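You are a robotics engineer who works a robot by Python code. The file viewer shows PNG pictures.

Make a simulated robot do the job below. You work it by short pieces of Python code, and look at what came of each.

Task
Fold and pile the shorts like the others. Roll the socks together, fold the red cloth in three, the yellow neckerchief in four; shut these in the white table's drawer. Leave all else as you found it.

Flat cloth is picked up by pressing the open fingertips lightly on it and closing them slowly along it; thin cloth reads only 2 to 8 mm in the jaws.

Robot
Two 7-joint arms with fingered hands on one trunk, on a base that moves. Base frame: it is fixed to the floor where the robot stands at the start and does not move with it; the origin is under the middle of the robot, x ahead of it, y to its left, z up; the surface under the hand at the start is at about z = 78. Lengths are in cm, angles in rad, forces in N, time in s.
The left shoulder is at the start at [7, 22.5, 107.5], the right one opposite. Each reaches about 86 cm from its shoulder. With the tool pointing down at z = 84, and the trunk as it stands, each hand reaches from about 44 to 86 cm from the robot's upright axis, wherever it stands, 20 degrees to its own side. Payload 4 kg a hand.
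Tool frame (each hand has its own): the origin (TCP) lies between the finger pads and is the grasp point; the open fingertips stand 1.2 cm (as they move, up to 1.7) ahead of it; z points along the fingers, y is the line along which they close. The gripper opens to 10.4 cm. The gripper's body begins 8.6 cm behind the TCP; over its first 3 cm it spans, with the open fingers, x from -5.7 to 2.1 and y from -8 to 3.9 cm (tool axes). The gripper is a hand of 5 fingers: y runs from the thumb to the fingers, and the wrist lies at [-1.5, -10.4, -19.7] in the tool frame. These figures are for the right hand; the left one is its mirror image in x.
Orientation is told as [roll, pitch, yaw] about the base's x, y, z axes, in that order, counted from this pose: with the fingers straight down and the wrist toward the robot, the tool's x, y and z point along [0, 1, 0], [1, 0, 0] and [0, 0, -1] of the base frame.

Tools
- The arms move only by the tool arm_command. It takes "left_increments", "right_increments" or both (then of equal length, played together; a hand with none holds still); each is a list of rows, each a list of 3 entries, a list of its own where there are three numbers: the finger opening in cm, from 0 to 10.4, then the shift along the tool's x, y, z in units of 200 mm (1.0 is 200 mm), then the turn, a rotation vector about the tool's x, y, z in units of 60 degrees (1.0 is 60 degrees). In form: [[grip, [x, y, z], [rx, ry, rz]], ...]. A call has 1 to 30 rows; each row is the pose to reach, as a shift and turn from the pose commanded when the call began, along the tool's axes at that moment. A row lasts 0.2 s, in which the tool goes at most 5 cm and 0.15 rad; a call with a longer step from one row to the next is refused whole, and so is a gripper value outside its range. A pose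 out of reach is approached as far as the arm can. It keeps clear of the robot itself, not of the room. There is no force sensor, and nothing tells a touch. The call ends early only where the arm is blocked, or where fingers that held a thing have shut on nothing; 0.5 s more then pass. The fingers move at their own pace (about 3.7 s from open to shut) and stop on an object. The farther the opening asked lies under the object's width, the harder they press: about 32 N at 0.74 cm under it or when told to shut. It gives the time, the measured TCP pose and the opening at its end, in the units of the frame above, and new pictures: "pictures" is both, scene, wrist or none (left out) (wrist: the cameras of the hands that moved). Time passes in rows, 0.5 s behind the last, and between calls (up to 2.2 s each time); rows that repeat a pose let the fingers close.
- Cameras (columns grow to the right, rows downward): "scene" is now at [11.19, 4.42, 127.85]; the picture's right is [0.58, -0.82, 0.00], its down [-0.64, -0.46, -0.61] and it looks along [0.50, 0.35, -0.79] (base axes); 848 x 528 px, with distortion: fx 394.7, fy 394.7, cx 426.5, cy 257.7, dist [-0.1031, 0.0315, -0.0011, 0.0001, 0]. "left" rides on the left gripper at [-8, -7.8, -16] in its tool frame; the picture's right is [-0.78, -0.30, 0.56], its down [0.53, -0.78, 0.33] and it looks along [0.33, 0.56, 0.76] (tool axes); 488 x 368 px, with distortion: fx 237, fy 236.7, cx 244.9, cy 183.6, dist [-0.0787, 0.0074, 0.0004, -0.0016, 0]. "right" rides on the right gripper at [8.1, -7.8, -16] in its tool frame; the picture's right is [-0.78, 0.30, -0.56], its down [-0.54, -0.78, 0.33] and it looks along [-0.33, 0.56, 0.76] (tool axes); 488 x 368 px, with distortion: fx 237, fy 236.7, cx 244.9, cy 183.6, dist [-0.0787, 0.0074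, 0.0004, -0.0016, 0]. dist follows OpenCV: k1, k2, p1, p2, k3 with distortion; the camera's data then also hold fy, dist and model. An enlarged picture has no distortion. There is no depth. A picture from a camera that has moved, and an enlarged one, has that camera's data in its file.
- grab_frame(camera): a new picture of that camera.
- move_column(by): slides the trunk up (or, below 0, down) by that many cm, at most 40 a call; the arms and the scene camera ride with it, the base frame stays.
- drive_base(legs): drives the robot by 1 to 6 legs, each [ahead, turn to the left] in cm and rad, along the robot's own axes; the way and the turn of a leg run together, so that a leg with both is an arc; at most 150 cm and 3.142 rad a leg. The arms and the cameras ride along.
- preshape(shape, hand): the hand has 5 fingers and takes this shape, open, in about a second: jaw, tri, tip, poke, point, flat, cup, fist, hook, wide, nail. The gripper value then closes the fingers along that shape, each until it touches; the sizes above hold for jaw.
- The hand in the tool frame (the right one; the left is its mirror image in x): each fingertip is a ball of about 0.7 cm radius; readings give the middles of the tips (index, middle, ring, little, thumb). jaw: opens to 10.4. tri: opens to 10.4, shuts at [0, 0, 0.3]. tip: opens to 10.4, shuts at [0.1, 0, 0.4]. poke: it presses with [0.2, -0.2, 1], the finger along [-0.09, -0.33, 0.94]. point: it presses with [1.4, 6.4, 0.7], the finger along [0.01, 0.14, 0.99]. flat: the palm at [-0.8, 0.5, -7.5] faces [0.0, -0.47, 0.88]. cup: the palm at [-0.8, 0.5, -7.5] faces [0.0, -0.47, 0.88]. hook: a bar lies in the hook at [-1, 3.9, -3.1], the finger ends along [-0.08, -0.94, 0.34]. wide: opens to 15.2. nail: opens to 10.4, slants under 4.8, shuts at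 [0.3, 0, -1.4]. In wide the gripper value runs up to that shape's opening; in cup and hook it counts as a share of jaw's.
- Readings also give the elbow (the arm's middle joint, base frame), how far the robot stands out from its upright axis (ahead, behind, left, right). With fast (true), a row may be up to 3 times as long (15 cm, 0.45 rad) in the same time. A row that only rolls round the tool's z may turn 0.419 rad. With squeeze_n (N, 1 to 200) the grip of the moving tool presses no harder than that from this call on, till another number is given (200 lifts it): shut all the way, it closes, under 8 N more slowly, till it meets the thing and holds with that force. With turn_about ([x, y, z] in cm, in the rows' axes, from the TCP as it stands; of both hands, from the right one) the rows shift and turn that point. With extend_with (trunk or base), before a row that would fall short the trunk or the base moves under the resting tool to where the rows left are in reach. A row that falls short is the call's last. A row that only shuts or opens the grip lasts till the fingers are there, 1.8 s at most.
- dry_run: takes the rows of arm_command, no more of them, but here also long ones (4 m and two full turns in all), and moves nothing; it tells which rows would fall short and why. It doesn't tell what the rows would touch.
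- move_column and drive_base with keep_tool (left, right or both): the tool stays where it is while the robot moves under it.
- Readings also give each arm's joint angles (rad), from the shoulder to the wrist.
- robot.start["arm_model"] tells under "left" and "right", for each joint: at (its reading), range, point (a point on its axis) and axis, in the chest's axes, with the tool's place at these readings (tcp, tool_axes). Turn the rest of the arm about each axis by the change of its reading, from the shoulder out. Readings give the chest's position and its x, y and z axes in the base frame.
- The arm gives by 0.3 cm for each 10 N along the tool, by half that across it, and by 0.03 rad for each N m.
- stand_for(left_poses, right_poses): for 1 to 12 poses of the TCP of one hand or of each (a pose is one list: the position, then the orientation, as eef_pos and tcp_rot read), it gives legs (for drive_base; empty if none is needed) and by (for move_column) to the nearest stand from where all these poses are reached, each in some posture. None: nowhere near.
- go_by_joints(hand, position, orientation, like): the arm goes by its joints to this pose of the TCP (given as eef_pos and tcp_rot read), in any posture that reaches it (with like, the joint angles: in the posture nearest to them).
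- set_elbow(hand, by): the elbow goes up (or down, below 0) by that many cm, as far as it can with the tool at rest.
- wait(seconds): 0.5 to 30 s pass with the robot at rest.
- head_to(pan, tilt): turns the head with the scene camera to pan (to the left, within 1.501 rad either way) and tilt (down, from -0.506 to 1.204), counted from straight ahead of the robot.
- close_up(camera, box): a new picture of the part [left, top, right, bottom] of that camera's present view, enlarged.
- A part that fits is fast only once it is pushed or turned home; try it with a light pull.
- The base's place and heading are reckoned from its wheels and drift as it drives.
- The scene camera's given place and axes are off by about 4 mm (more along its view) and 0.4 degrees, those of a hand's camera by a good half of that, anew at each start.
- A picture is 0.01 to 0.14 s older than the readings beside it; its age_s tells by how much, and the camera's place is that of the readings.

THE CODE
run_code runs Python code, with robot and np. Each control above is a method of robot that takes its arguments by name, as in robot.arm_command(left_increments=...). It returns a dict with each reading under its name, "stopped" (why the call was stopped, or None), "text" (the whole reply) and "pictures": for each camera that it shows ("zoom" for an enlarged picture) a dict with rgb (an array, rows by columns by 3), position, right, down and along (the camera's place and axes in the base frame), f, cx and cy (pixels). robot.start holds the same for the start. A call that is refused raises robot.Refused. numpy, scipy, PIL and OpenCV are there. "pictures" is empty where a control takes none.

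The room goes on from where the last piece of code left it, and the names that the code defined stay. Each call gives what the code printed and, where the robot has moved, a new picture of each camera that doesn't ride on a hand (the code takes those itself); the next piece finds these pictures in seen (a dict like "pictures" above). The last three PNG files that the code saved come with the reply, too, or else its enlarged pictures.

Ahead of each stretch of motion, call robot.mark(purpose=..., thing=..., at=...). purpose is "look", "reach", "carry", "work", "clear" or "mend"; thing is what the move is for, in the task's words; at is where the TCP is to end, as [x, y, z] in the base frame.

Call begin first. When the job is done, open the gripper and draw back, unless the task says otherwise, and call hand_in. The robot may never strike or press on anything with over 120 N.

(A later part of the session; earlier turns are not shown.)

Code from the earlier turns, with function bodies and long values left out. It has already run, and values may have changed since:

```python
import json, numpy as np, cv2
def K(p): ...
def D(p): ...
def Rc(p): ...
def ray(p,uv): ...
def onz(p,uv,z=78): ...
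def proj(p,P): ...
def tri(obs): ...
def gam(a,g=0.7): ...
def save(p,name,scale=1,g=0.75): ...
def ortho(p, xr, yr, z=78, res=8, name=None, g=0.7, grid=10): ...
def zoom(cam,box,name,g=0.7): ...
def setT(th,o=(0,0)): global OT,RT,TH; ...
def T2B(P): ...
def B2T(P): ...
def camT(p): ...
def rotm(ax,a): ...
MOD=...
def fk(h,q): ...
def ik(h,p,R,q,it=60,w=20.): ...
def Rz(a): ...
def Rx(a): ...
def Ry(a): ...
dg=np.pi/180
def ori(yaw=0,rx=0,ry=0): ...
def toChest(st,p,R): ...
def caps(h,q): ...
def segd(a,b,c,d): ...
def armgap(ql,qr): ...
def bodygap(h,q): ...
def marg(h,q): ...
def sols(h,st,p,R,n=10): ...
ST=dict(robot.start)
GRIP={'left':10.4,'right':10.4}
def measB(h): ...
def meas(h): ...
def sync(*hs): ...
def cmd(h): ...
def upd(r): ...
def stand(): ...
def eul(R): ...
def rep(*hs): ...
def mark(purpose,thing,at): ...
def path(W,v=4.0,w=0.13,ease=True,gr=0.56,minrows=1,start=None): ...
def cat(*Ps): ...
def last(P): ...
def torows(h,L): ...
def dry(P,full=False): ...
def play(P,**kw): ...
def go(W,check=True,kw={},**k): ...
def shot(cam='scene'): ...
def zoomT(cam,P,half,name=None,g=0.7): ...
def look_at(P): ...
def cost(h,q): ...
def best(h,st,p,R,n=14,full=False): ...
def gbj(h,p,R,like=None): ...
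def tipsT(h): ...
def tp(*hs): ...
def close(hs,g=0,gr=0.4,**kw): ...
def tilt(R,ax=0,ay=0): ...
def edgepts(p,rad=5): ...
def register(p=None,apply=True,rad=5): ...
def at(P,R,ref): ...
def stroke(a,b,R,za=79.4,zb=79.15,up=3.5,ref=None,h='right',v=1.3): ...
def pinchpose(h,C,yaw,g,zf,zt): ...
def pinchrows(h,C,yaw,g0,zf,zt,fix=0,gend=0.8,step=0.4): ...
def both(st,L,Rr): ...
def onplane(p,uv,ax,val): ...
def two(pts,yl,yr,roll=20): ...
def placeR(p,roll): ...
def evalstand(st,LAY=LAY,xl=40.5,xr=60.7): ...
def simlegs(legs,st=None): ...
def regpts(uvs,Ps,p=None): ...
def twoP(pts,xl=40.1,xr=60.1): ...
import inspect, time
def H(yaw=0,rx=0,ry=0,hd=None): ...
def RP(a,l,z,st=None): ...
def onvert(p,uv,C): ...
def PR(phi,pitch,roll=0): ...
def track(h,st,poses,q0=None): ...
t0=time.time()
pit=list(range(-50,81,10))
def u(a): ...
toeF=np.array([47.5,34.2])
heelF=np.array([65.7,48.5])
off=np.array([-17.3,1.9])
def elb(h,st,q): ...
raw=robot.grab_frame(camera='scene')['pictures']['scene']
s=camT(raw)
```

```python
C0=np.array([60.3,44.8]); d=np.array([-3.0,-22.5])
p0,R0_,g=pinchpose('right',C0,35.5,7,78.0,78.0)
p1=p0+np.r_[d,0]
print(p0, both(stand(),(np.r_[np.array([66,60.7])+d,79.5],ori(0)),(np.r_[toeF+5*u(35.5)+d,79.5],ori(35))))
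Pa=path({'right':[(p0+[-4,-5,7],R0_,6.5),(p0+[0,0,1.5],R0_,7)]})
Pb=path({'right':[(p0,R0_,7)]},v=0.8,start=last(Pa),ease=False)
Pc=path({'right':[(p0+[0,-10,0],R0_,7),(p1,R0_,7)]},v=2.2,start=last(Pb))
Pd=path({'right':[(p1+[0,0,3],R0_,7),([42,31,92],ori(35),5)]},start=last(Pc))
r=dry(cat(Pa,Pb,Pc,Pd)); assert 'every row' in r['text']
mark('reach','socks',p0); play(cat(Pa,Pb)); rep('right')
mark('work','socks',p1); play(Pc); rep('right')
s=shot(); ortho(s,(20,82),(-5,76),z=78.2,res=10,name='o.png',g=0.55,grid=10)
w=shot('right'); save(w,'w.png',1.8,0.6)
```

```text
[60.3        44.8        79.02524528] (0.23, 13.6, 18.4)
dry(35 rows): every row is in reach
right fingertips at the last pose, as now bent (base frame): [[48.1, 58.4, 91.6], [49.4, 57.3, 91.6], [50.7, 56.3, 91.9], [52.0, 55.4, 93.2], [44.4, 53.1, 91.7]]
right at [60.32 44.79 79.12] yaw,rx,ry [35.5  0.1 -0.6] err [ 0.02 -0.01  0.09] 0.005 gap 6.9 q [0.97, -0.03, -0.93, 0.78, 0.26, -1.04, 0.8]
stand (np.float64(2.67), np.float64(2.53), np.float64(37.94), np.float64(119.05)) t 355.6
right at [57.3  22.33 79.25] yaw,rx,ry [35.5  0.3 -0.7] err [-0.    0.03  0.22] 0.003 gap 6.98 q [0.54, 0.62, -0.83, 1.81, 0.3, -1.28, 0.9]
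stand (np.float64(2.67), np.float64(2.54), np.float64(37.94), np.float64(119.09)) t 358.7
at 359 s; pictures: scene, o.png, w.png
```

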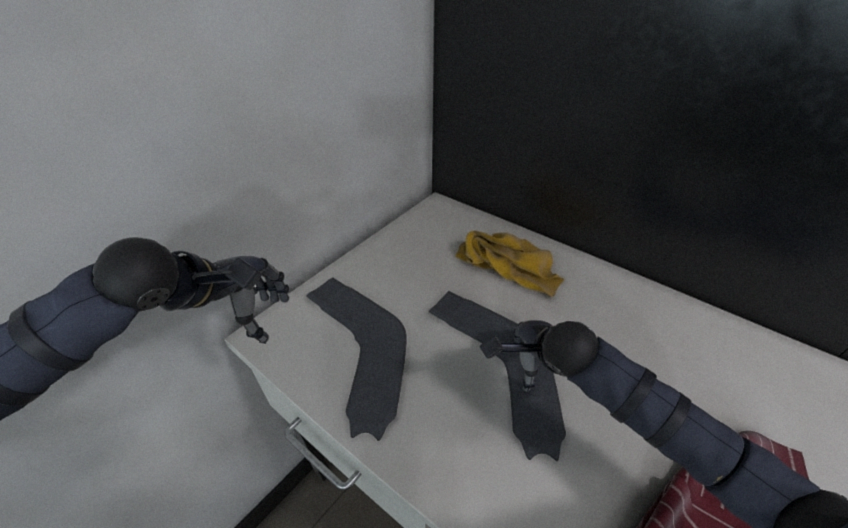

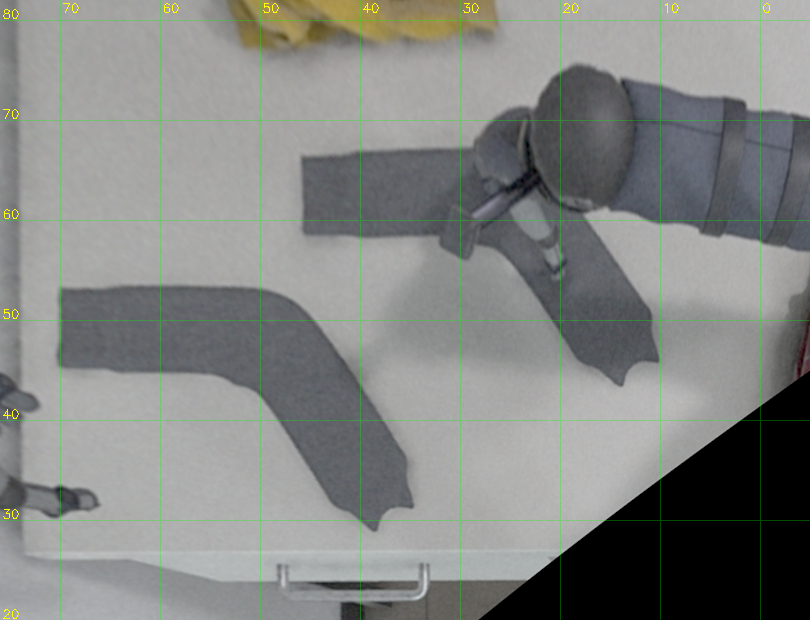

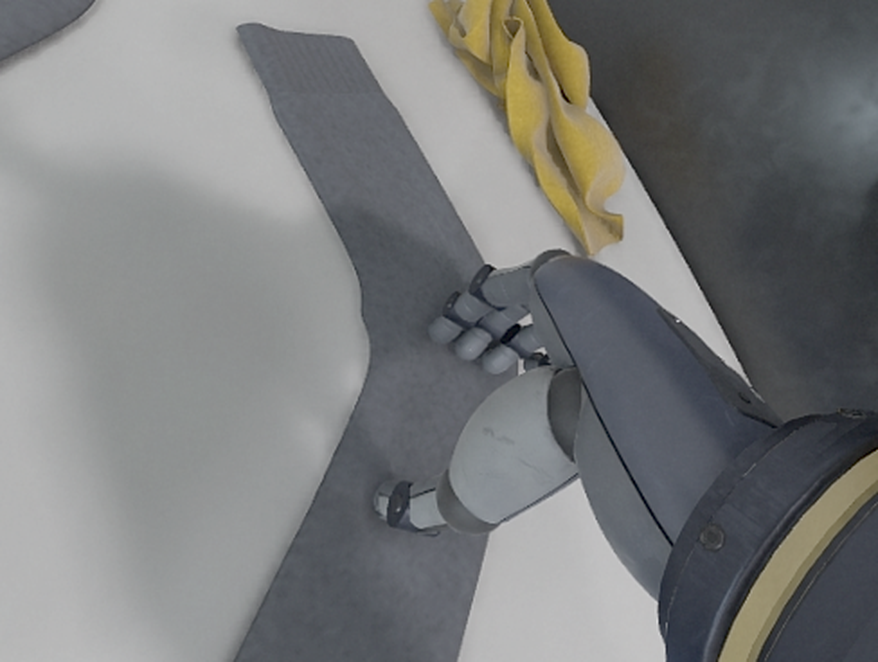

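```python
CL=np.array([49.1,63.2]); CR=np.array([33.9,39.6]); yl,yr=12,35.5
pl,Rl,_=pinchpose('left',CL,yl,4.6,78.05,78.02); pr,Rr,_=pinchpose('right',CR,yr,4.6,78.05,78.02)
pc,Rc0=cmd('right')
Pa=path({'right':[(pc+[0,0,2.5],Rc0,7),([44,32,87],Rr,5.5),(pr+[0,0,1.6],Rr,4.6)],
         'left':[([31,53.5,96.5],None,5.8),([44,60.5,89],Rl,5),(pl+[0,0,1.6],Rl,4.6)]})
Pb=path({'right':[(pr,Rr,4.6)],'left':[(pl,Rl,4.6)]},v=0.8,start=last(Pa),ease=False)
Pc={'left':pinchrows('left',CL,yl,4.6,78.05,78.02),'right':pinchrows('right',CR,yr,4.6,78.05,78.02)}
r=dry(cat(Pa,Pb,Pc)); assert 'every row' in r['text']
T=track('left',stand(),[(p,R) for p,R,g in Pa['left']],q0=ST['left_joint angles']); print([elb('left',stand(),q).tolist() for q,e in T[::3]])
mark('reach','socks',pr); play(cat(Pa,Pb,Pc)); rep(); print(B2T(ST['left_elbow']))
s=shot(); save(s,'s.png',1.3,0.6)
zoomT('left',pl,90,'zl.png',0.55); zoomT('right',pr,90,'zr.png',0.55)
```

```text
dry(25 rows): every row is in reach
left fingertips at the last pose, as now bent (base frame): [[48.6, 89.7, 78.7], [47.8, 91.3, 78.7], [47.1, 92.7, 79.1], [46.6, 94.1, 80.4], [41.6, 86.9, 78.5]]
right fingertips at the last pose, as now bent (base frame): [[38.7, 65.4, 78.8], [40.0, 64.3, 78.8], [41.2, 63.3, 79.1], [42.6, 62.5, 80.5], [33.7, 58.5, 78.5]]
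[[-12.0, 55.0, 106.0], [-4.0, 54.0, 105.0], [4.0, 52.0, 104.0], [10.0, 50.0, 104.0]]
STOPPED: stopped in row 25 (right hand): the held thing left the tool; the commanded pose is now the measured one
time_s: 364.6
left_eef_pos: [45.05, 88.56, 79.25]
left_tcp_rot: [-0.002, -0.051, 0.47]
left_finger_gap: 0.0
left_shape: jaw
left_fingertips: [[-0.63, 0.11, 0.31], [1.23, -0.09, 0.23], [2.7, -0.04, 0.03], [4.18, 0.18, -1.17], [0.19, -0.2, -0.06]]
left_joint angles: [0.997, 0.335, -0.873, 0.747, 1.051, -0.791, -0.283]
left_elbow: [11.1, 64.5, 102.9]
right_eef_pos: [36.46, 61.87, 79.29]
right_tcp_rot: [0.002, -0.052, 0.881]
right_finger_gap: 0.0
right_shape: jaw
right_fingertips: [[0.56, 0.47, 0.49], [-1.14, 0.13, 0.42], [-2.72, -0.01, -0.06], [-4.25, 0.21, -1.21], [-0.14, -0.04, 0.28]]
right_joint angles: [0.623, -0.016, -1.215, 1.6, -0.086, -1.613, 1.248]
right_elbow: [48.1, 27.2, 92.7]
left 
Traceback (most recent call last):
  File "code108", line 10, in <module>
    mark('reach','socks',pr); play(cat(Pa,Pb,Pc)); rep(); print(B2T(ST['left_elbow']))
                              ~~~~^^^^^^^^^^^^^^^
  File "code8", line 74, in play
    print(r['text'][:700]); sync(*P.keys()); raise RuntimeError('move ended early')
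                                             ^^^^^^^^^^^^^^^^^^^^^^^^^^^^^^^^^^^^^^
RuntimeError: move ended early
at 365 s; pictures: scene
```

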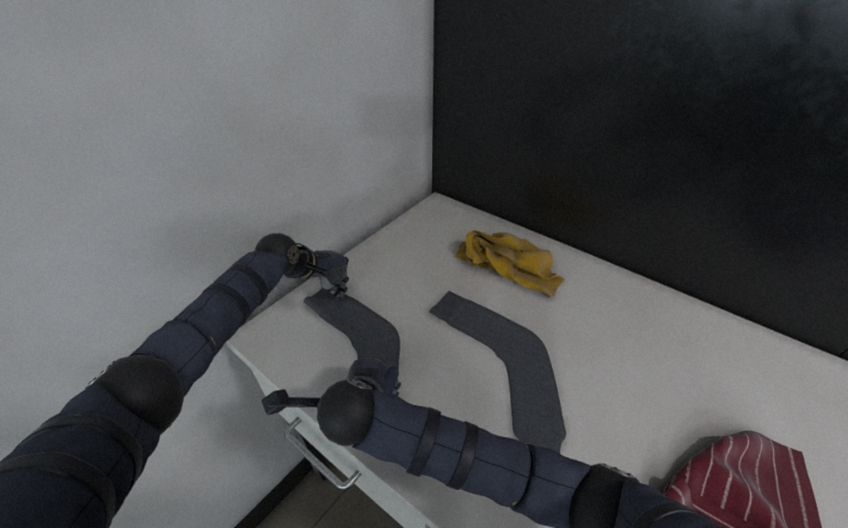

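```python
rep(); tp()
zoomT('left',pl,70,'zl.png',0.5); zoomT('right',pr,70,'zr.png',0.5); zoomT('scene',pl,45,'zs.png',0.5)
```

```text
left at [49.2  63.16 79.25] yaw,rx,ry [11.8  0.5 -2.9] err [0. 0. 0.] 0.0 gap 0.0 q [1.0, 0.34, -0.87, 0.75, 1.05, -0.79, -0.28]
right at [33.96 39.62 79.29] yaw,rx,ry [35.4  1.8 -2.4] err [0. 0. 0.] 0.0 gap 0.0 q [0.62, -0.02, -1.22, 1.6, -0.09, -1.61, 1.25]
stand (np.float64(2.7), np.float64(2.52), np.float64(37.94), np.float64(119.03)) t 364.6
left tips [[-0.63, 0.11, 0.31], [1.23, -0.09, 0.23], [2.7, -0.04, 0.03], [4.18, 0.18, -1.17], [0.19, -0.2, -0.06]] low z [78.25 78.31 78.51 79.72 78.6 ]
right tips [[0.56, 0.47, 0.49], [-1.14, 0.13, 0.42], [-2.72, -0.01, -0.06], [-4.25, 0.21, -1.21], [-0.14, -0.04, 0.28]] low z [78.13 78.18 78.64 79.8  78.31]
at 365 s; pictures: zl.png, zr.png, zs.png
```

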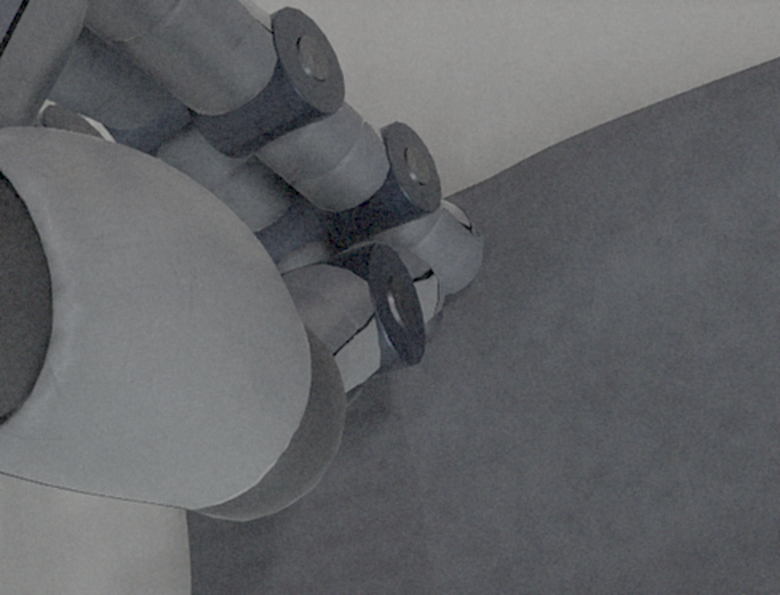

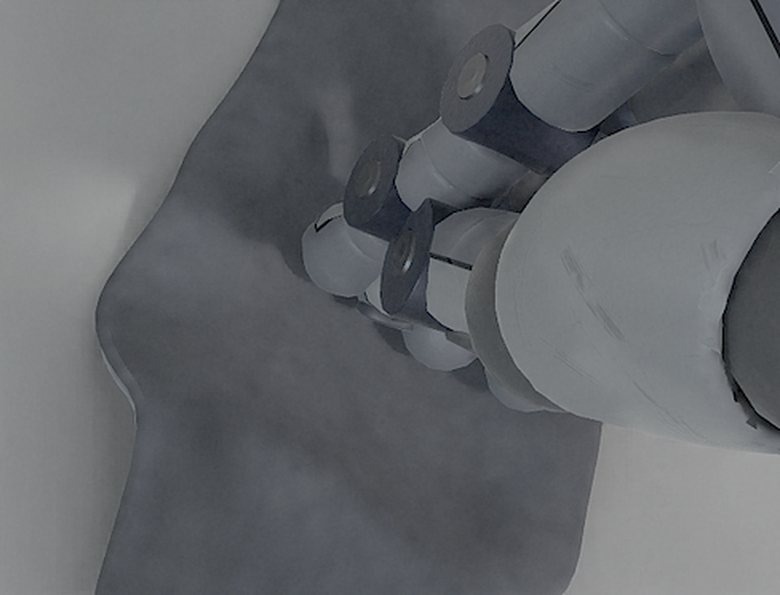

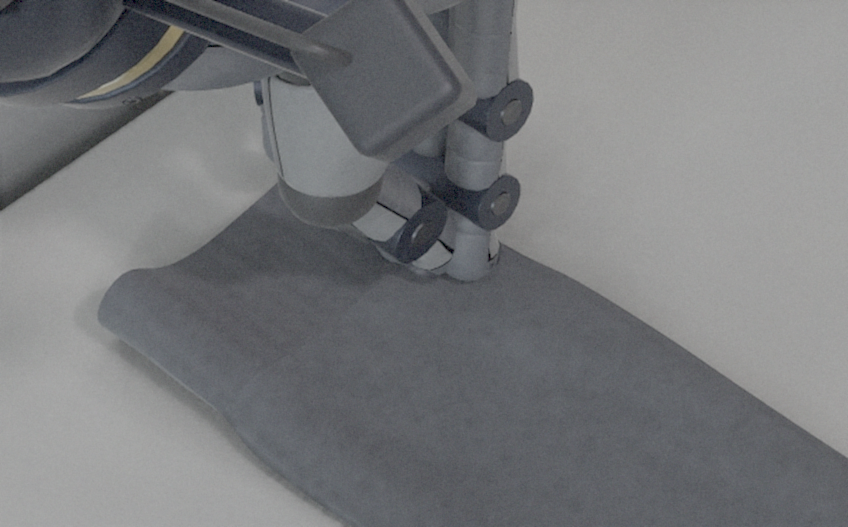

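```python
st=stand()
for yl in (50,60,70,80):
    print(yl,[ (best('left',st,np.r_[xy,79.2],ori(yl),n=6) or [0,None,None])[1:] for xy in ([47,59],[62.7,35])])
CL=np.array([46.5,59.5]); CR=np.array([35.5,41.0]); yl,yr=60,35.5
pl,Rl,_=pinchpose('left',CL,yl,9,78.08,77.95); pr,Rr,_=pinchpose('right',CR,yr,9,78.08,77.95)
print(both(st,(pl,Rl),(pr,Rr)))
for c in ([46.5,61],[46.5,62]):
  for y2 in(50,60):
    print(c,y2,both(st,(np.r_[c,79.2],ori(y2)),(np.r_[34.5,40.3,79.2],ori(35.5))),both(st,(np.r_[c,79.2],ori(y2)),(np.r_[34.5,40.3,79.2],ori(15))))
```

```text
50 [(0.63, 24.7), [None, None]]
60 [(0.59, 24.1), [None, None]]
70 [(0.53, 23.3), [None, None]]
80 [(0.48, 22.7), [None, None]]
(0.43, -3.0, 19.7)
[46.5, 61] 50 (0.43, -0.7, 19.2) (0.31, -3.4, 19.5)
[46.5, 61] 60 (0.43, -2.0, 19.2) (0.28, -4.3, 18.7)
[46.5, 62] 50 (0.43, -0.2, 19.2) (0.28, -2.9, 18.7)
[46.5, 62] 60 (0.42, -1.5, 17.4) (0.28, -3.7, 18.7)
at 365 s; pictures: none, as the robot has not moved
```

```python
for st in [(-15.3,-8.3,24,119),(-18,-9,22,119),(-15.3,-8.3,24,116)]:
    V=lambda x,y,yaw,z=79.1:(np.array([x,y,z],float),ori(yaw))
    print(st,'press',both(st,V(38,42,35),V(52.7,17.5,35)),'end',both(st,V(33,32,0),V(32,12.5,0)), both(st,V(33,32,0),V(32,12.5,20)))
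    for y in(32,12.5):
        for R,nm in((ori(0,0,-80),'0'),(ori(0,-20,-85),'RL'),(Rz(-15*dg)@ori(0,0,-70),'y-15')):
            print('  edge L',y,nm,[ (best('left',st,np.array([x,y,77.5]),R,n=6) or [0,None])[1:] for x in(18,25)])
    print('  edge R',[ (best('right',st,np.array([x,12.5,77.5]),ori(0,0,-80),n=6) or [0,None])[1:] for x in(18,25)])
    print('  hang',[(best('left',st,np.array(p,float),ori(0,0,-80),n=6) or [0,None])[1:] for p in([57,46,118],[57,28,118])])
```

```text
(-15.3, -8.3, 24, 119) press (0.49, 6.5, 26.0) end (0.34, -2.6, 22.2) (0.47, 1.3, 16.2)
  edge L 32 0 [(0.36, 7.0), (0.89, 23.4)]
  edge L 32 RL [(0.31, 9.4), (0.36, 12.5)]
  edge L 32 y-15 [(0.35, 6.0), (0.35, 7.6)]
  edge L 12.5 0 [(0.45, 5.6), (0.39, 11.5)]
  edge L 12.5 RL [(0.81, 9.0), (0.72, 13.9)]
  edge L 12.5 y-15 [(0.3, 2.6), (0.8, 12.4)]
  edge R [(0.03, -1.6), (0.04, 4.5)]
  hang [(0.41, 28.5), (0.54, 26.0)]
(-18, -9, 22, 119) press (0.09, 6.5, 21.7) end (0.42, -2.6, 23.6) (0.54, 1.2, 21.1)
  edge L 32 0 [(0.86, 23.0), (0.38, 8.5)]
  edge L 32 RL [(0.42, 12.5), (0.36, 14.9)]
  edge L 32 y-15 [(0.37, 7.0), (0.37, 9.0)]
  edge L 12.5 0 [(0.48, 8.2), (0.37, 13.8)]
  edge L 12.5 RL [(0.82, 11.3), (0.71, 15.9)]
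  edge L 12.5 y-15 [(0.94, 9.8), (0.28, 1.6)]
  edge R [(0.08, -0.2), (0.05, 6.1)]
  hang [[None], (0.27, 21.6)]
(-15.3, -8.3, 24, 116) press (0.43, 6.5, 23.8) end (0.29, -2.6, 22.5) (0.38, 1.3, 17.1)
  edge L 32 0 [(0.93, 21.0), (0.98, 24.1)]
  edge L 32 RL [(0.45, 9.4), (0.37, 10.2)]
  edge L 32 y-15 [(0.44, 7.9), (0.34, 6.7)]
  edge L 12.5 0 [(0.52, 5.5), (0.48, 11.4)]
  edge L 12.5 RL [(0.89, 8.8), (0.77, 13.7)]
  edge L 12.5 y-15 [(0.78, 7.4), (0.86, 12.3)]
  edge R [(0.03, -0.7), (0.23, 1.0)]
  hang [(0.47, 28.7), (0.49, 25.4)]
at 365 s; pictures: none, as the robot has not moved
```

```python
pL,RL_=cmd('left'); pR,RR_=cmd('right'); GRIP['left']=GRIP['right']=0
mark('mend','socks',[50,26,90])
P=path({'left':[(pL+[0,0,2],RL_,0.6),([48,56,90],ori(30),6.5)],'right':[(pR+[0,0,2],RR_,0.6),([52,24,90],ori(40),6.5)]},v=3.2)
r=dry(P); assert 'every row' in r['text']
play(P)
upd(robot.drive_base(legs=[[-21,-14*dg]])); upd(robot.move_column(by=-3)); sync()
raw=robot.grab_frame(camera='scene')['pictures']['scene']
register(camT(raw),rad=4); register(camT(raw),rad=2); s=camT(raw); rep()
save(s,'s.png',1.3,0.6)
ortho(s,(18,80),(-5,76),z=78.2,res=11,name='o.png',g=0.55,grid=10)
```

```text
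dry(14 rows): every row is in reach
left fingertips at the last pose, as now bent (base frame): [[46.3, 81.1, 89.6], [45.0, 82.0, 89.7], [43.8, 83.3, 90.0], [42.9, 84.5, 91.2], [45.6, 81.4, 90.0]]
right fingertips at the last pose, as now bent (base frame): [[57.5, 52.1, 89.5], [59.1, 50.8, 89.5], [60.1, 49.9, 89.9], [61.6, 49.2, 91.1], [58.3, 51.7, 89.7]]
reg dX,dY,deg [-0.3  -0.51] -0.51 {'near': (13, -0.62), 'far': (69, 0.01), 'right': (0, 9.0), 'left': (16, 0.01)}
reg dX,dY,deg [0.03 0.  ] 0.05 {'near': (18, -0.57), 'far': (69, 0.01), 'right': (0, 9.0), 'left': (18, -0.01)}
left at [40.52 32.5  87.05] yaw,rx,ry [16.8 -0.1 -0. ] err [0. 0. 0.] 0.0 gap 6.47 q [1.02, 0.44, -0.93, 1.35, 0.66, -1.23, 0.56]
right at [37.04  0.41 87.06] yaw,rx,ry [26.3  0.1  0.2] err [0. 0. 0.] 0.0 gap 6.59 q [0.65, 0.55, -0.77, 2.05, 0.41, -1.63, 0.85]
stand (np.float64(-15.9), np.float64(-9.11), np.float64(24.58), np.float64(116.03)) t 371.5
at 372 s; pictures: scene, s.png, o.png
```

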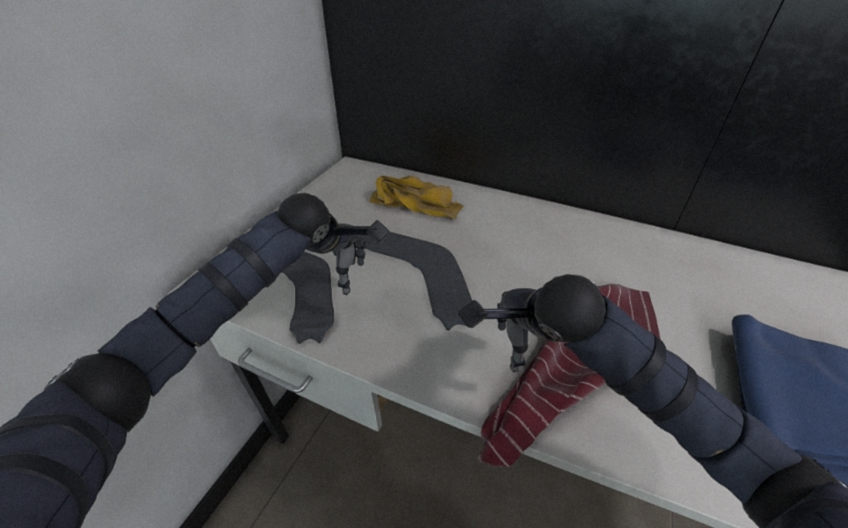

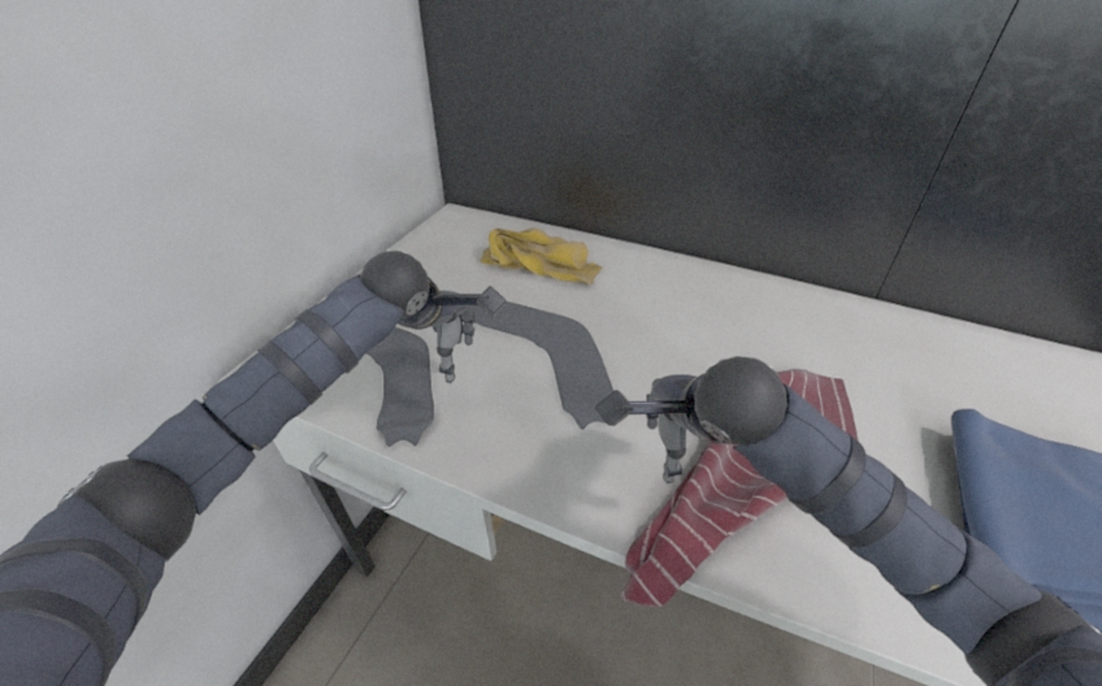

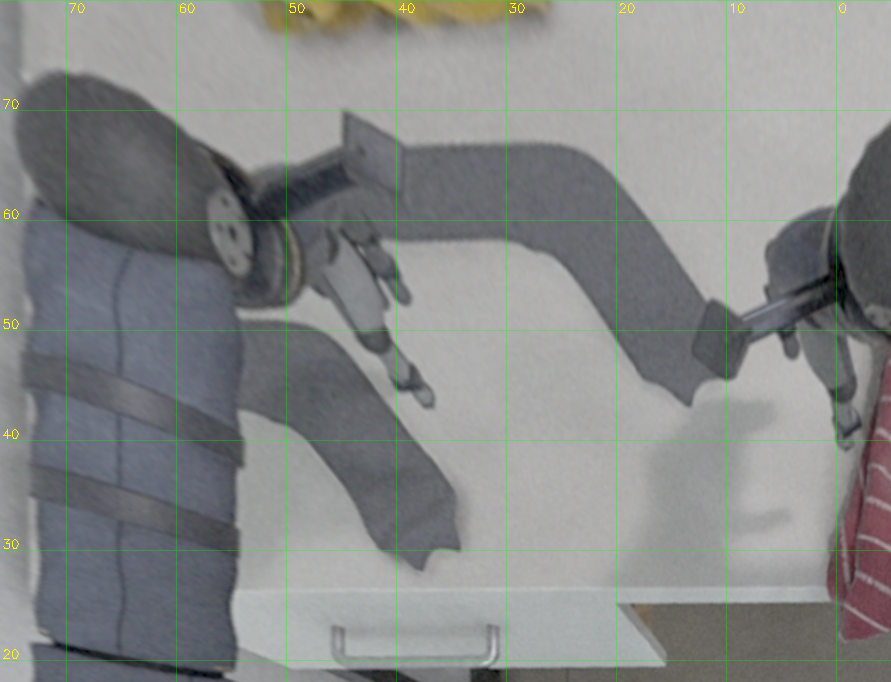

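```python
zp=78.03
a0,Ra0,_=pinchpose('right',[53.2,17.7],35.5,6.5,zp,zp); a1,Ra1,_=pinchpose('right',[32.8,12.5],0,6.5,zp,zp)
am,Ram,_=pinchpose('right',[42.5,13.6],16,6.5,zp,zp)
b0,Rb0,_=pinchpose('left',[39.0,44.1],38,6.5,zp,zp); b1,Rb1,_=pinchpose('left',[34.8,32],0,6.5,zp,zp)
P1=path({'right':[(a0+[-5,-5,5],Ra0),(a0+[0,0,1.5],Ra0)],'left':[([39.5,40,86],ori(26)),(b0+[0,0,4],Rb0)]})
P2=path({'right':[(a0,Ra0)],'left':[None]},v=0.8,ease=False,start=last(P1))
P3=path({'right':[(am,Ram),(a1,Ra1)],'left':[None,None]},v=2.2,w=0.08,start=last(P2))
P4=path({'right':[(a1+[0,0,3],Ra1),([36,-8,92],ori(10,0,-5)),([36,-14,96],ori(10,0,-10))],'left':[(b0+[0,0,2.8],Rb0),(b0+[0,0,0.8],Rb0),(b0,Rb0)]},start=last(P3))
P5=path({'left':[(b1,Rb1)]},v=1.8,w=0.08,start={'left':last(P4)['left']})
r=dry(cat(P1,P2,P3,P4)); assert 'every row' in r['text']
mark('reach','socks',a0); play(cat(P1,P2))
mark('work','socks',a1); play(P3); rep('right')
mark('reach','socks',b0); play(P4)
mark('work','socks',b1); play(P5); rep()
s=shot(); save(s,'s.png',1.3,0.6)
ortho(s,(15,70),(-5,60),z=78.2,res=12,name='o.png',g=0.55,grid=5)
w=shot('left'); save(w,'w.png',1.8,0.55)
```

```text
dry(34 rows): every row is in reach
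left fingertips at the last pose, as now bent (base frame): [[42.6, 71.2, 78.6], [41.3, 72.3, 78.6], [40.0, 73.3, 79.0], [38.9, 74.3, 80.3], [37.4, 65.2, 78.6]]
right fingertips at the last pose, as now bent (base frame): [[55.8, 13.9, 96.2], [56.6, 12.3, 96.2], [57.2, 10.8, 96.7], [57.8, 9.6, 97.9], [48.9, 9.9, 94.9]]
right at [32.87 12.55 79.25] yaw,rx,ry [-0.1  0.1 -0.5] err [0.07 0.05 0.19] 0.003 gap 6.9 q [0.63, 0.06, -0.96, 1.62, -0.09, -1.79, 1.29]
stand (np.float64(-15.92), np.float64(-9.12), np.float64(24.59), np.float64(116.04)) t 377.9
STOPPED: stopped in row 4 (right hand): the held thing left the tool; the commanded pose is now the measured one
time_s: 379.1
left_eef_pos: [39.8, 68.42, 81.15]
left_tcp_rot: [-0.003, -0.014, 0.935]
left_finger_gap: 6.47
left_shape: jaw
left_fingertips: [[-0.63, 3.93, 0.45], [1.1, 4.01, 0.47], [2.71, 3.92, 0.03], [4.2, 4.16, -1.4], [0.01, -3.99, 0.32]]
left_joint angles: [0.958, 0.468, -0.871, 1.114, 0.492, -1.127, 0.747]
left_elbow: [2.7, 50.9, 99.8]
right_eef_pos: [43.04, 34.82, 84.56]
right_tcp_rot: [0.003, -0.016, 0.293]
right_finger_gap: 6.12
right_shape: jaw
right_fingertips: [[0.52, 3.83, 0.48], [-1.14, 3.87, 0.41], [-2.86, 3.94, 0.08], [-4.35, 3.95, -1.2], [0.02, -4.03, 0.31]]
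right_joint angles: [0.686, 0.098, -0.92, 1.758, -0.042, -1.911, 1.229]
right_elbow: [38.7, 2.5, 91.2]
left joints all
Traceback (most recent call last):
  File "code113", line 13, in <module>
    mark('reach','socks',b0); play(P4)
                              ~~~~^^^^
  File "code8", line 74, in play
    print(r['text'][:700]); sync(*P.keys()); raise RuntimeError('move ended early')
                                             ^^^^^^^^^^^^^^^^^^^^^^^^^^^^^^^^^^^^^^
RuntimeError: move ended early
at 379 s; pictures: scene
```

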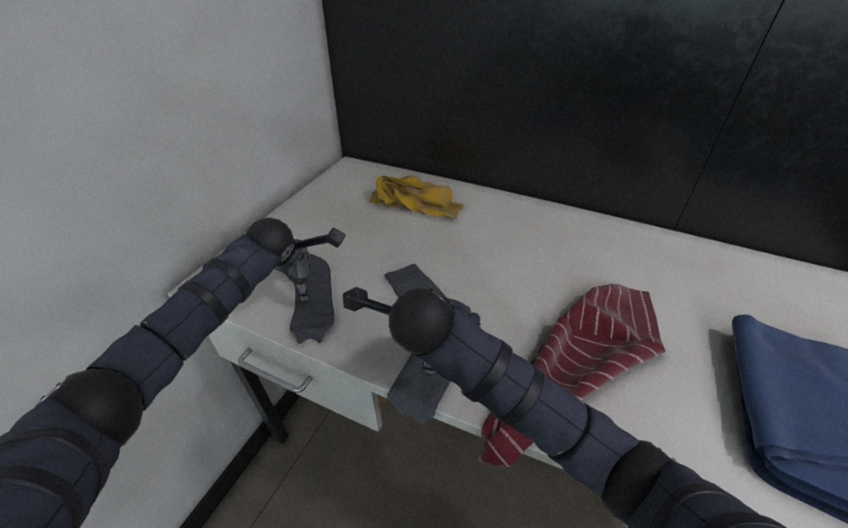

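```python
GRIP['left']=6.5; GRIP['right']=6.1
P4=path({'right':[([35,-2,91],ori(8,0,-5)),([36,-14,96],ori(10,0,-10))],'left':[(b0+[0,0,0.8],Rb0),(b0,Rb0)]})
P5=path({'left':[(b1,Rb1)]},v=1.8,w=0.08,start={'left':last(P4)['left']})
mark('reach','socks',b0); play(P4)
mark('work','socks',b1); play(P5); rep()
s=shot(); save(s,'s.png',1.3,0.6)
ortho(s,(15,70),(-5,60),z=78.2,res=12,name='o.png',g=0.55,grid=5)
w=shot('left'); save(w,'w.png',1.8,0.55)
```

```text
left at [34.8  31.99 79.27] yaw,rx,ry [-0.  -0.  -0.5] err [-0.   -0.01  0.21] 0.002 gap 4.45 q [0.83, 0.59, -0.94, 1.47, 0.8, -1.01, 0.27]
right at [ 35.92 -13.98  96.02] yaw,rx,ry [ 10.1  -0.1 -10. ] err [-0.08  0.02  0.02] 0.003 gap 6.08 q [0.47, 0.8, -0.4, 2.48, 0.38, -1.89, 0.96]
stand (np.float64(-15.89), np.float64(-9.13), np.float64(24.59), np.float64(116.1)) t 384.4
at 385 s; pictures: scene, s.png, o.png, w.png
```

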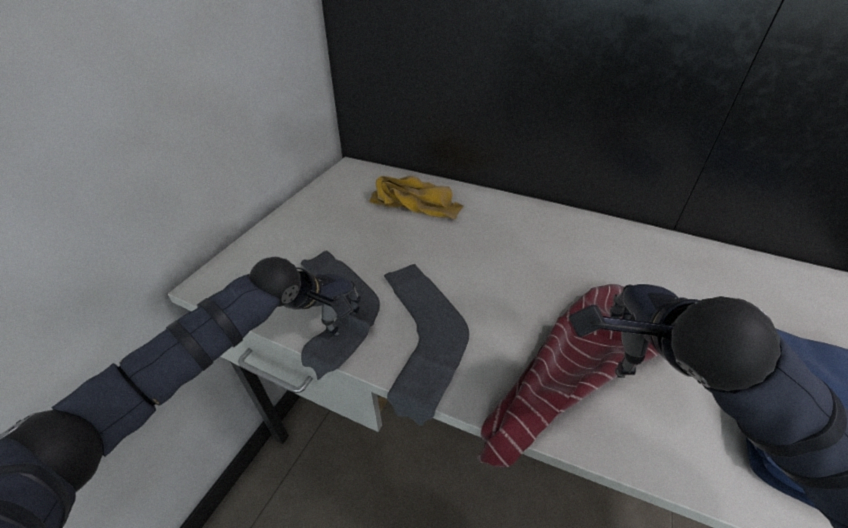

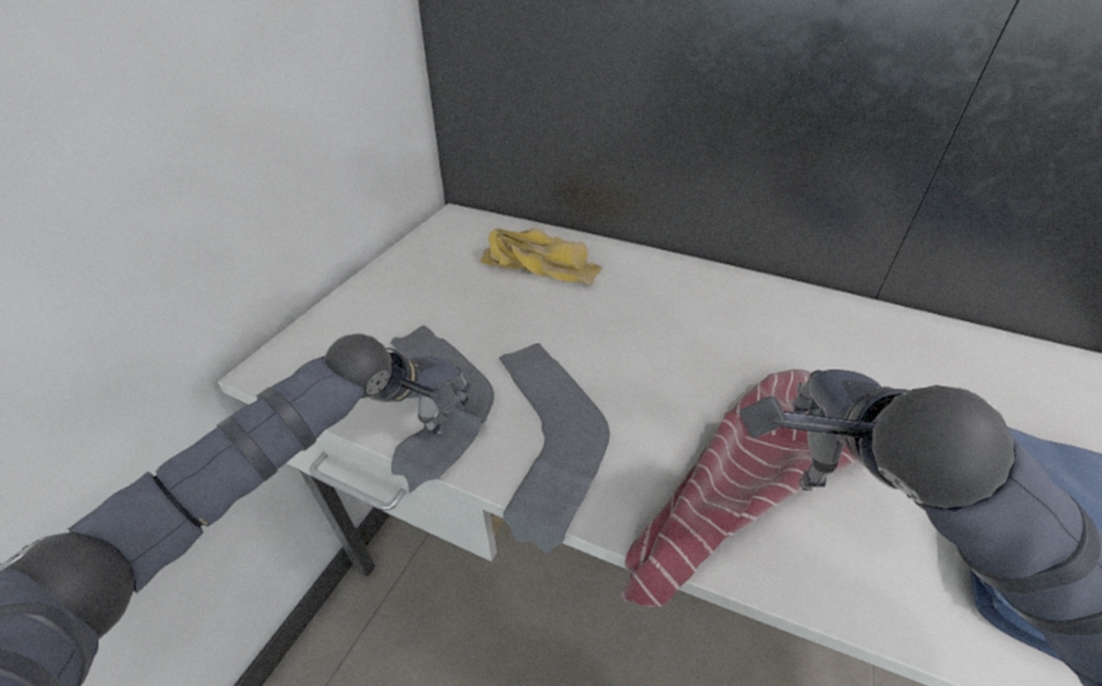

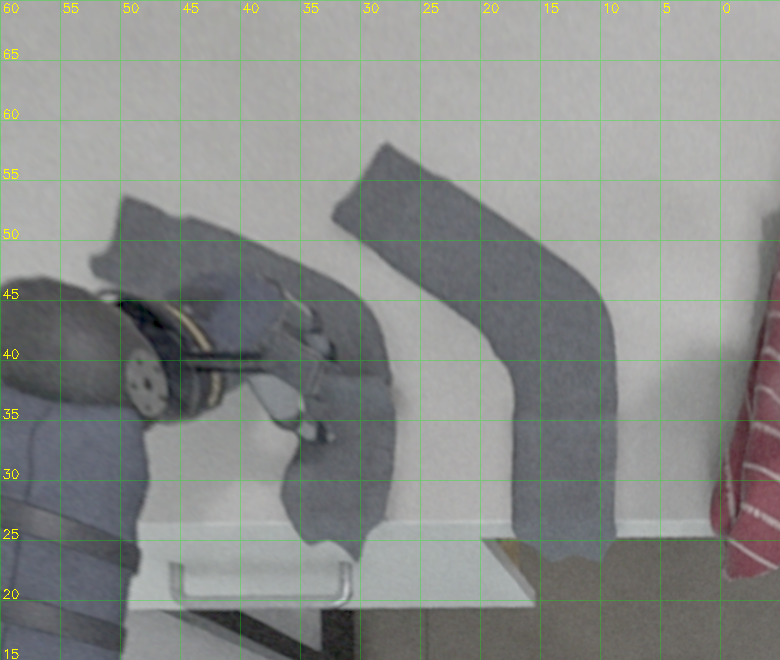

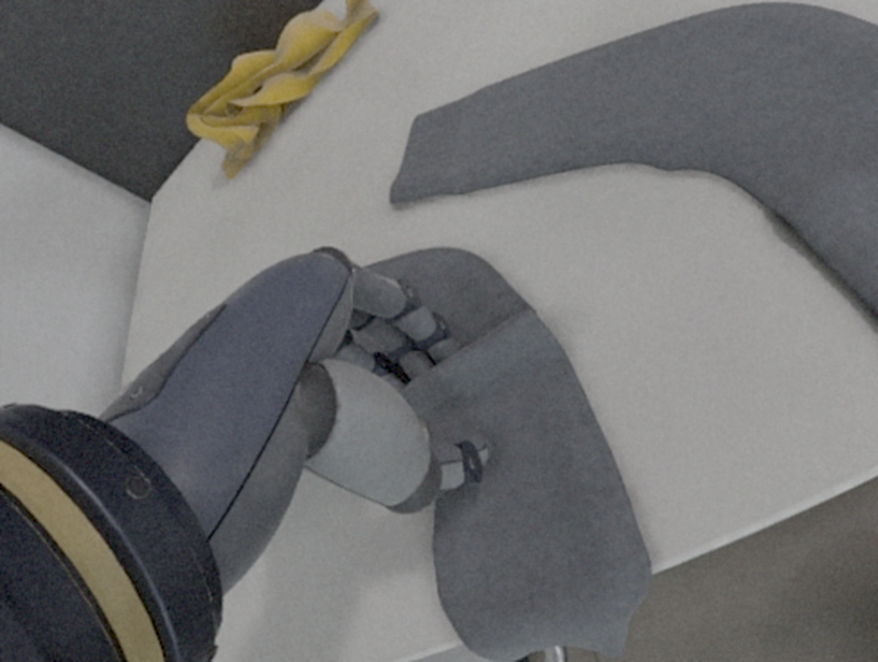

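```python
p,R=cmd('left'); RE=ori(0,0,-78)
mark('reach','socks',[24.5,32,78])
P=path({'left':[(p+[0,0,3],R,6.5),([24,32,86.5],ori(0,0,-38),6.8),([18.5,32,77.5],RE,7)]},v=3.2)
r=dry(P); assert 'every row' in r['text']
play(P); rep('left')
s=shot(); w=shot('left'); save(w,'w.png',1.8,0.55)
z=zoomT('scene',[26,30,77],80,'z.png',0.55); save(s,'s.png',1.3,0.6)
```

```text
dry(16 rows): every row is in reach
left fingertips at the last pose, as now bent (base frame): [[24.2, 50.9, 79.8], [23.8, 52.5, 79.8], [22.9, 53.9, 79.4], [21.4, 55.1, 79.8], [23.0, 51.2, 75.2]]
left at [18.47 31.97 77.47] yaw,rx,ry [  0.   -0.1 -78.2] err [-0.03 -0.03 -0.03] 0.004 gap 6.9 q [-0.24, 0.34, -0.08, 1.42, -0.12, 0.93, 0.47]
stand (np.float64(-15.86), np.float64(-9.09), np.float64(24.59), np.float64(115.97)) t 388.9
at 389 s; pictures: scene, w.png, z.png, s.png
```

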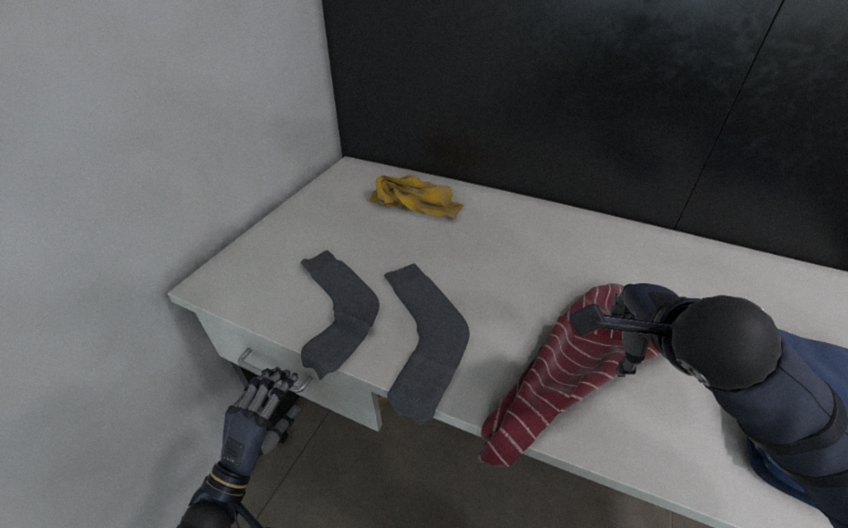

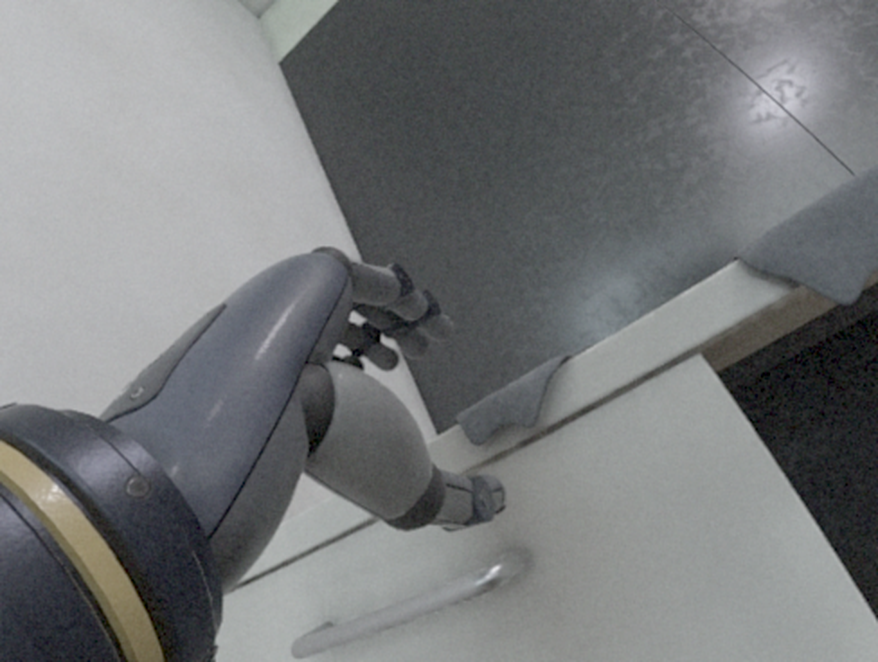

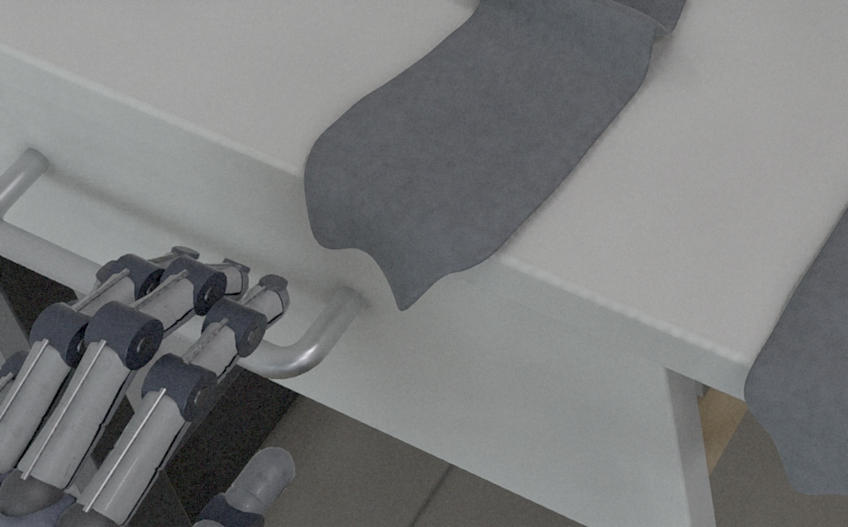

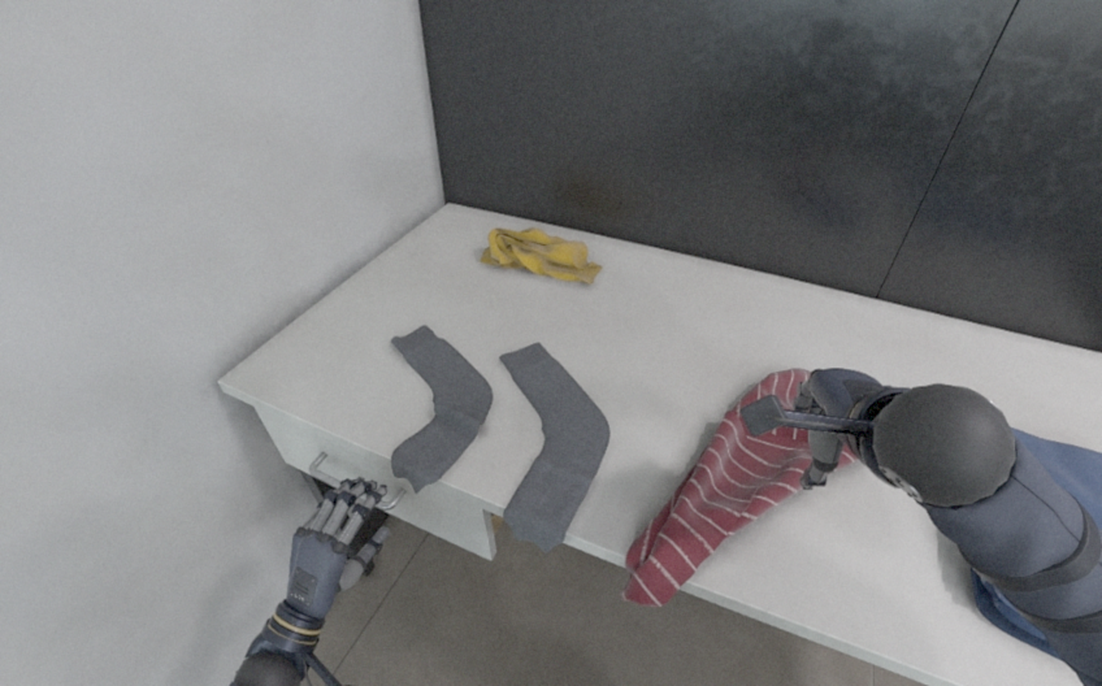

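```python
for nm,a,b in [('tipL',(478,444),(322,246)),('tipR',(528,427),(403,309)),('post',(517,561),(350,297)),('drawer corner',(703,353),(667,368))]:
    X,e=tri([(w,np.array(a)/1.8),(z,b)]); print(nm,X.round(2),e)
print(onz(z,[(300,175),(520,260),(745,362)],78).round(2))
zw=zoomT('left',[25,33,77],70,'zw.png',0.55)
z2=zoomT('scene',[42,32,78],80,'z.png',0.5)
```

```text
tipL [25.06 34.35 76.41] [0.08, 0.08]
tipR [24.42 30.72 75.73] [0.14, 0.14]
post [26.82 36.07 69.53] [0.1, 0.1]
drawer corner [26.72 21.13 74.96] [0.01, 0.01]
[[26.4  36.1  78.  ]
 [26.73 26.77 78.  ]
 [26.54 17.67 78.  ]]
at 389 s; pictures: zw.png, z.png
```

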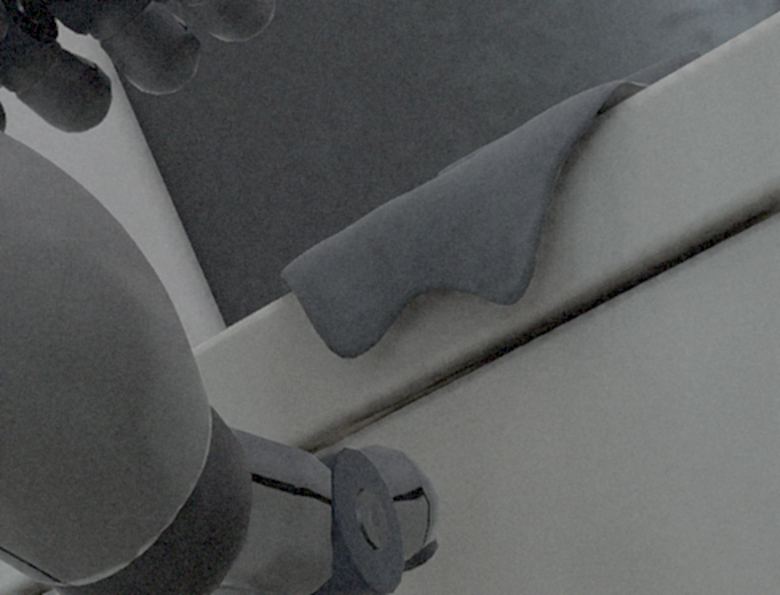

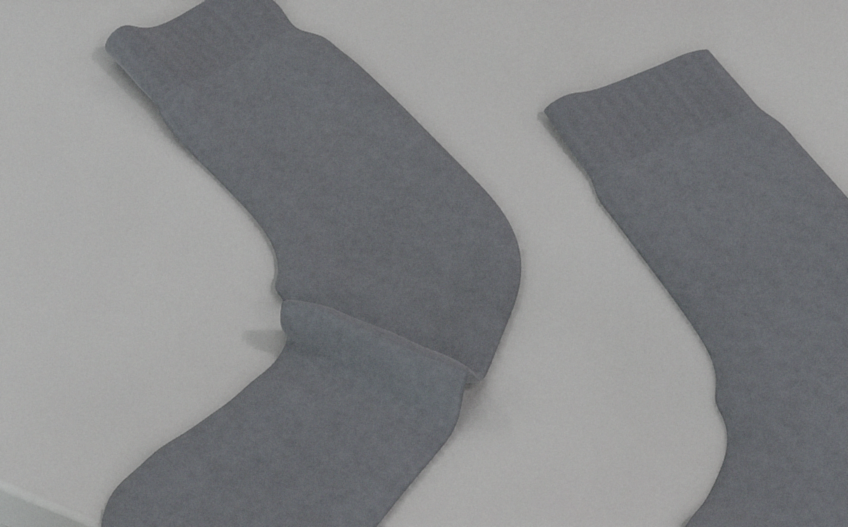

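```python
zw2=zoomT('left',[25,15,77],70,'zw.png',0.55)
z3=zoomT('scene',[26,13,77],60,'z.png',0.5)
```

```text
at 389 s; pictures: zw.png, z.png
```

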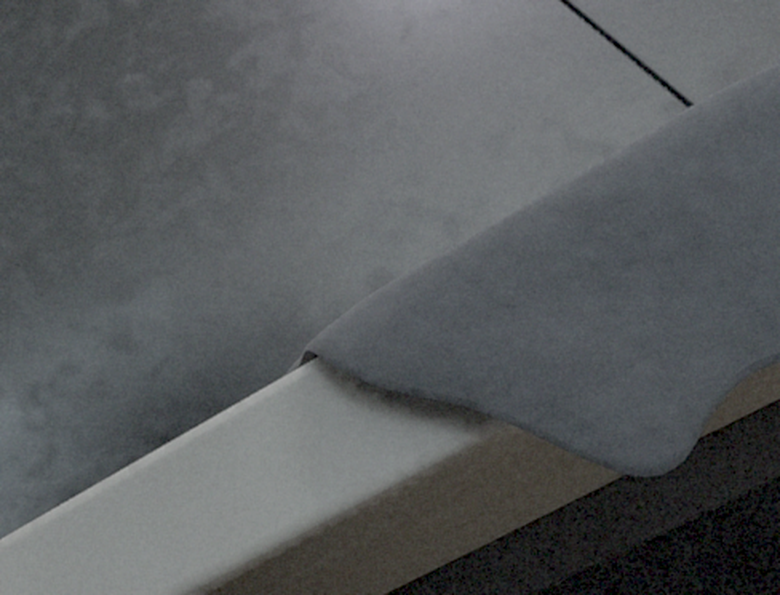

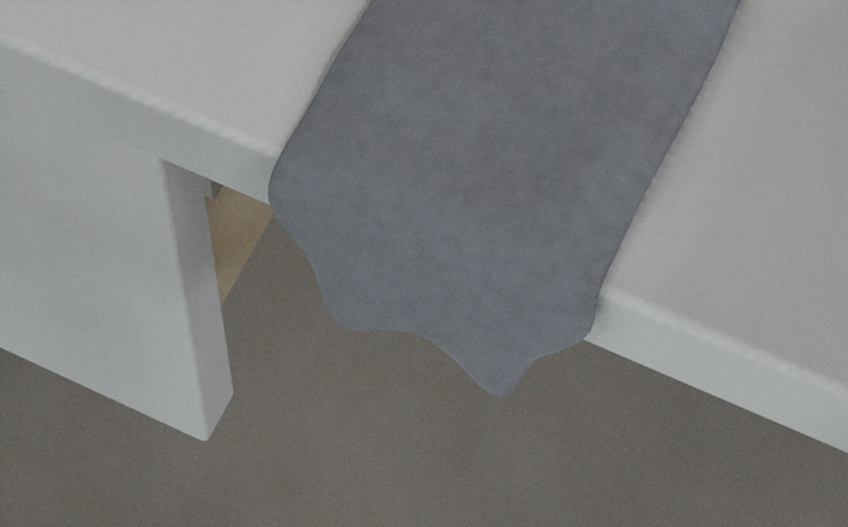

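```python
print(tri([(zw2,np.array((660,476))/1.6),(z3,(347,331))]))
print(tri([(zw2,np.array((735,385))/1.6),(z3,(412,332))]))
print(onplane(z3,[(499,396),(590,335),(272,205)],0,25.0))
```

```text
(array([25.18000823, 14.9761838 , 73.51514832]), [0.06, 0.06])
(array([25.50218391, 13.2705247 , 74.244144  ]), [0.07, 0.07])
[[25.   10.68 74.15]
 [25.    8.3  79.04]
 [25.   16.71 78.64]]
at 389 s; pictures: none, as the robot has not moved
```

```python
def thumbpose(P,R,g): return (np.array(P,float)-R@np.array([0,-(g/2+0.75),0.3]),R,g)
def fingpose(P,R,g): return (np.array(P,float)-R@np.array([0,(g/2+0.7),0.42]),R,g)
RG=ori(0,0,-80); Y=31.2
P1=path({'left':[thumbpose([25.55,Y,73.3],RG,6.6)]},v=2.5)
P2=path({'left':[thumbpose([25.65,Y,76.6],RG,3.2),thumbpose([25.65,Y,78.0],RG,1.3)]},v=1.2,gr=0.5,ease=False,start=last(P1))
pe,_,_=thumbpose([25.65,Y,78.2],RG,0.4)
P3={'left':[(pe,RG,0.0)]*4}
mark('reach','socks',pe); play(cat(P1,P2,P3)); rep('left'); tp('left')
zoomT('left',pe,60,'zw.png',0.5); zoomT('scene',pe,45,'z.png',0.5)
```

```text
left at [25.31 31.36 78.46] yaw,rx,ry [  0.7  -0.1 -79.4] err [-0.21  0.16 -0.73] 0.016 gap 0.16 q [-0.07, 0.27, -0.14, 1.32, -0.14, 0.87, 0.46]
stand (np.float64(-15.81), np.float64(-8.93), np.float64(24.59), np.float64(115.97)) t 393.6
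left tips [[-0.56, -0.02, 0.04], [1.09, 0.2, 0.07], [2.72, 0.38, 0.09], [4.17, 0.48, -1.17], [-0.11, -2.62, 0.43]] low z [77.74 77.93 78.08 78.4  75.11]
at 395 s; pictures: scene, zw.png, z.png
```

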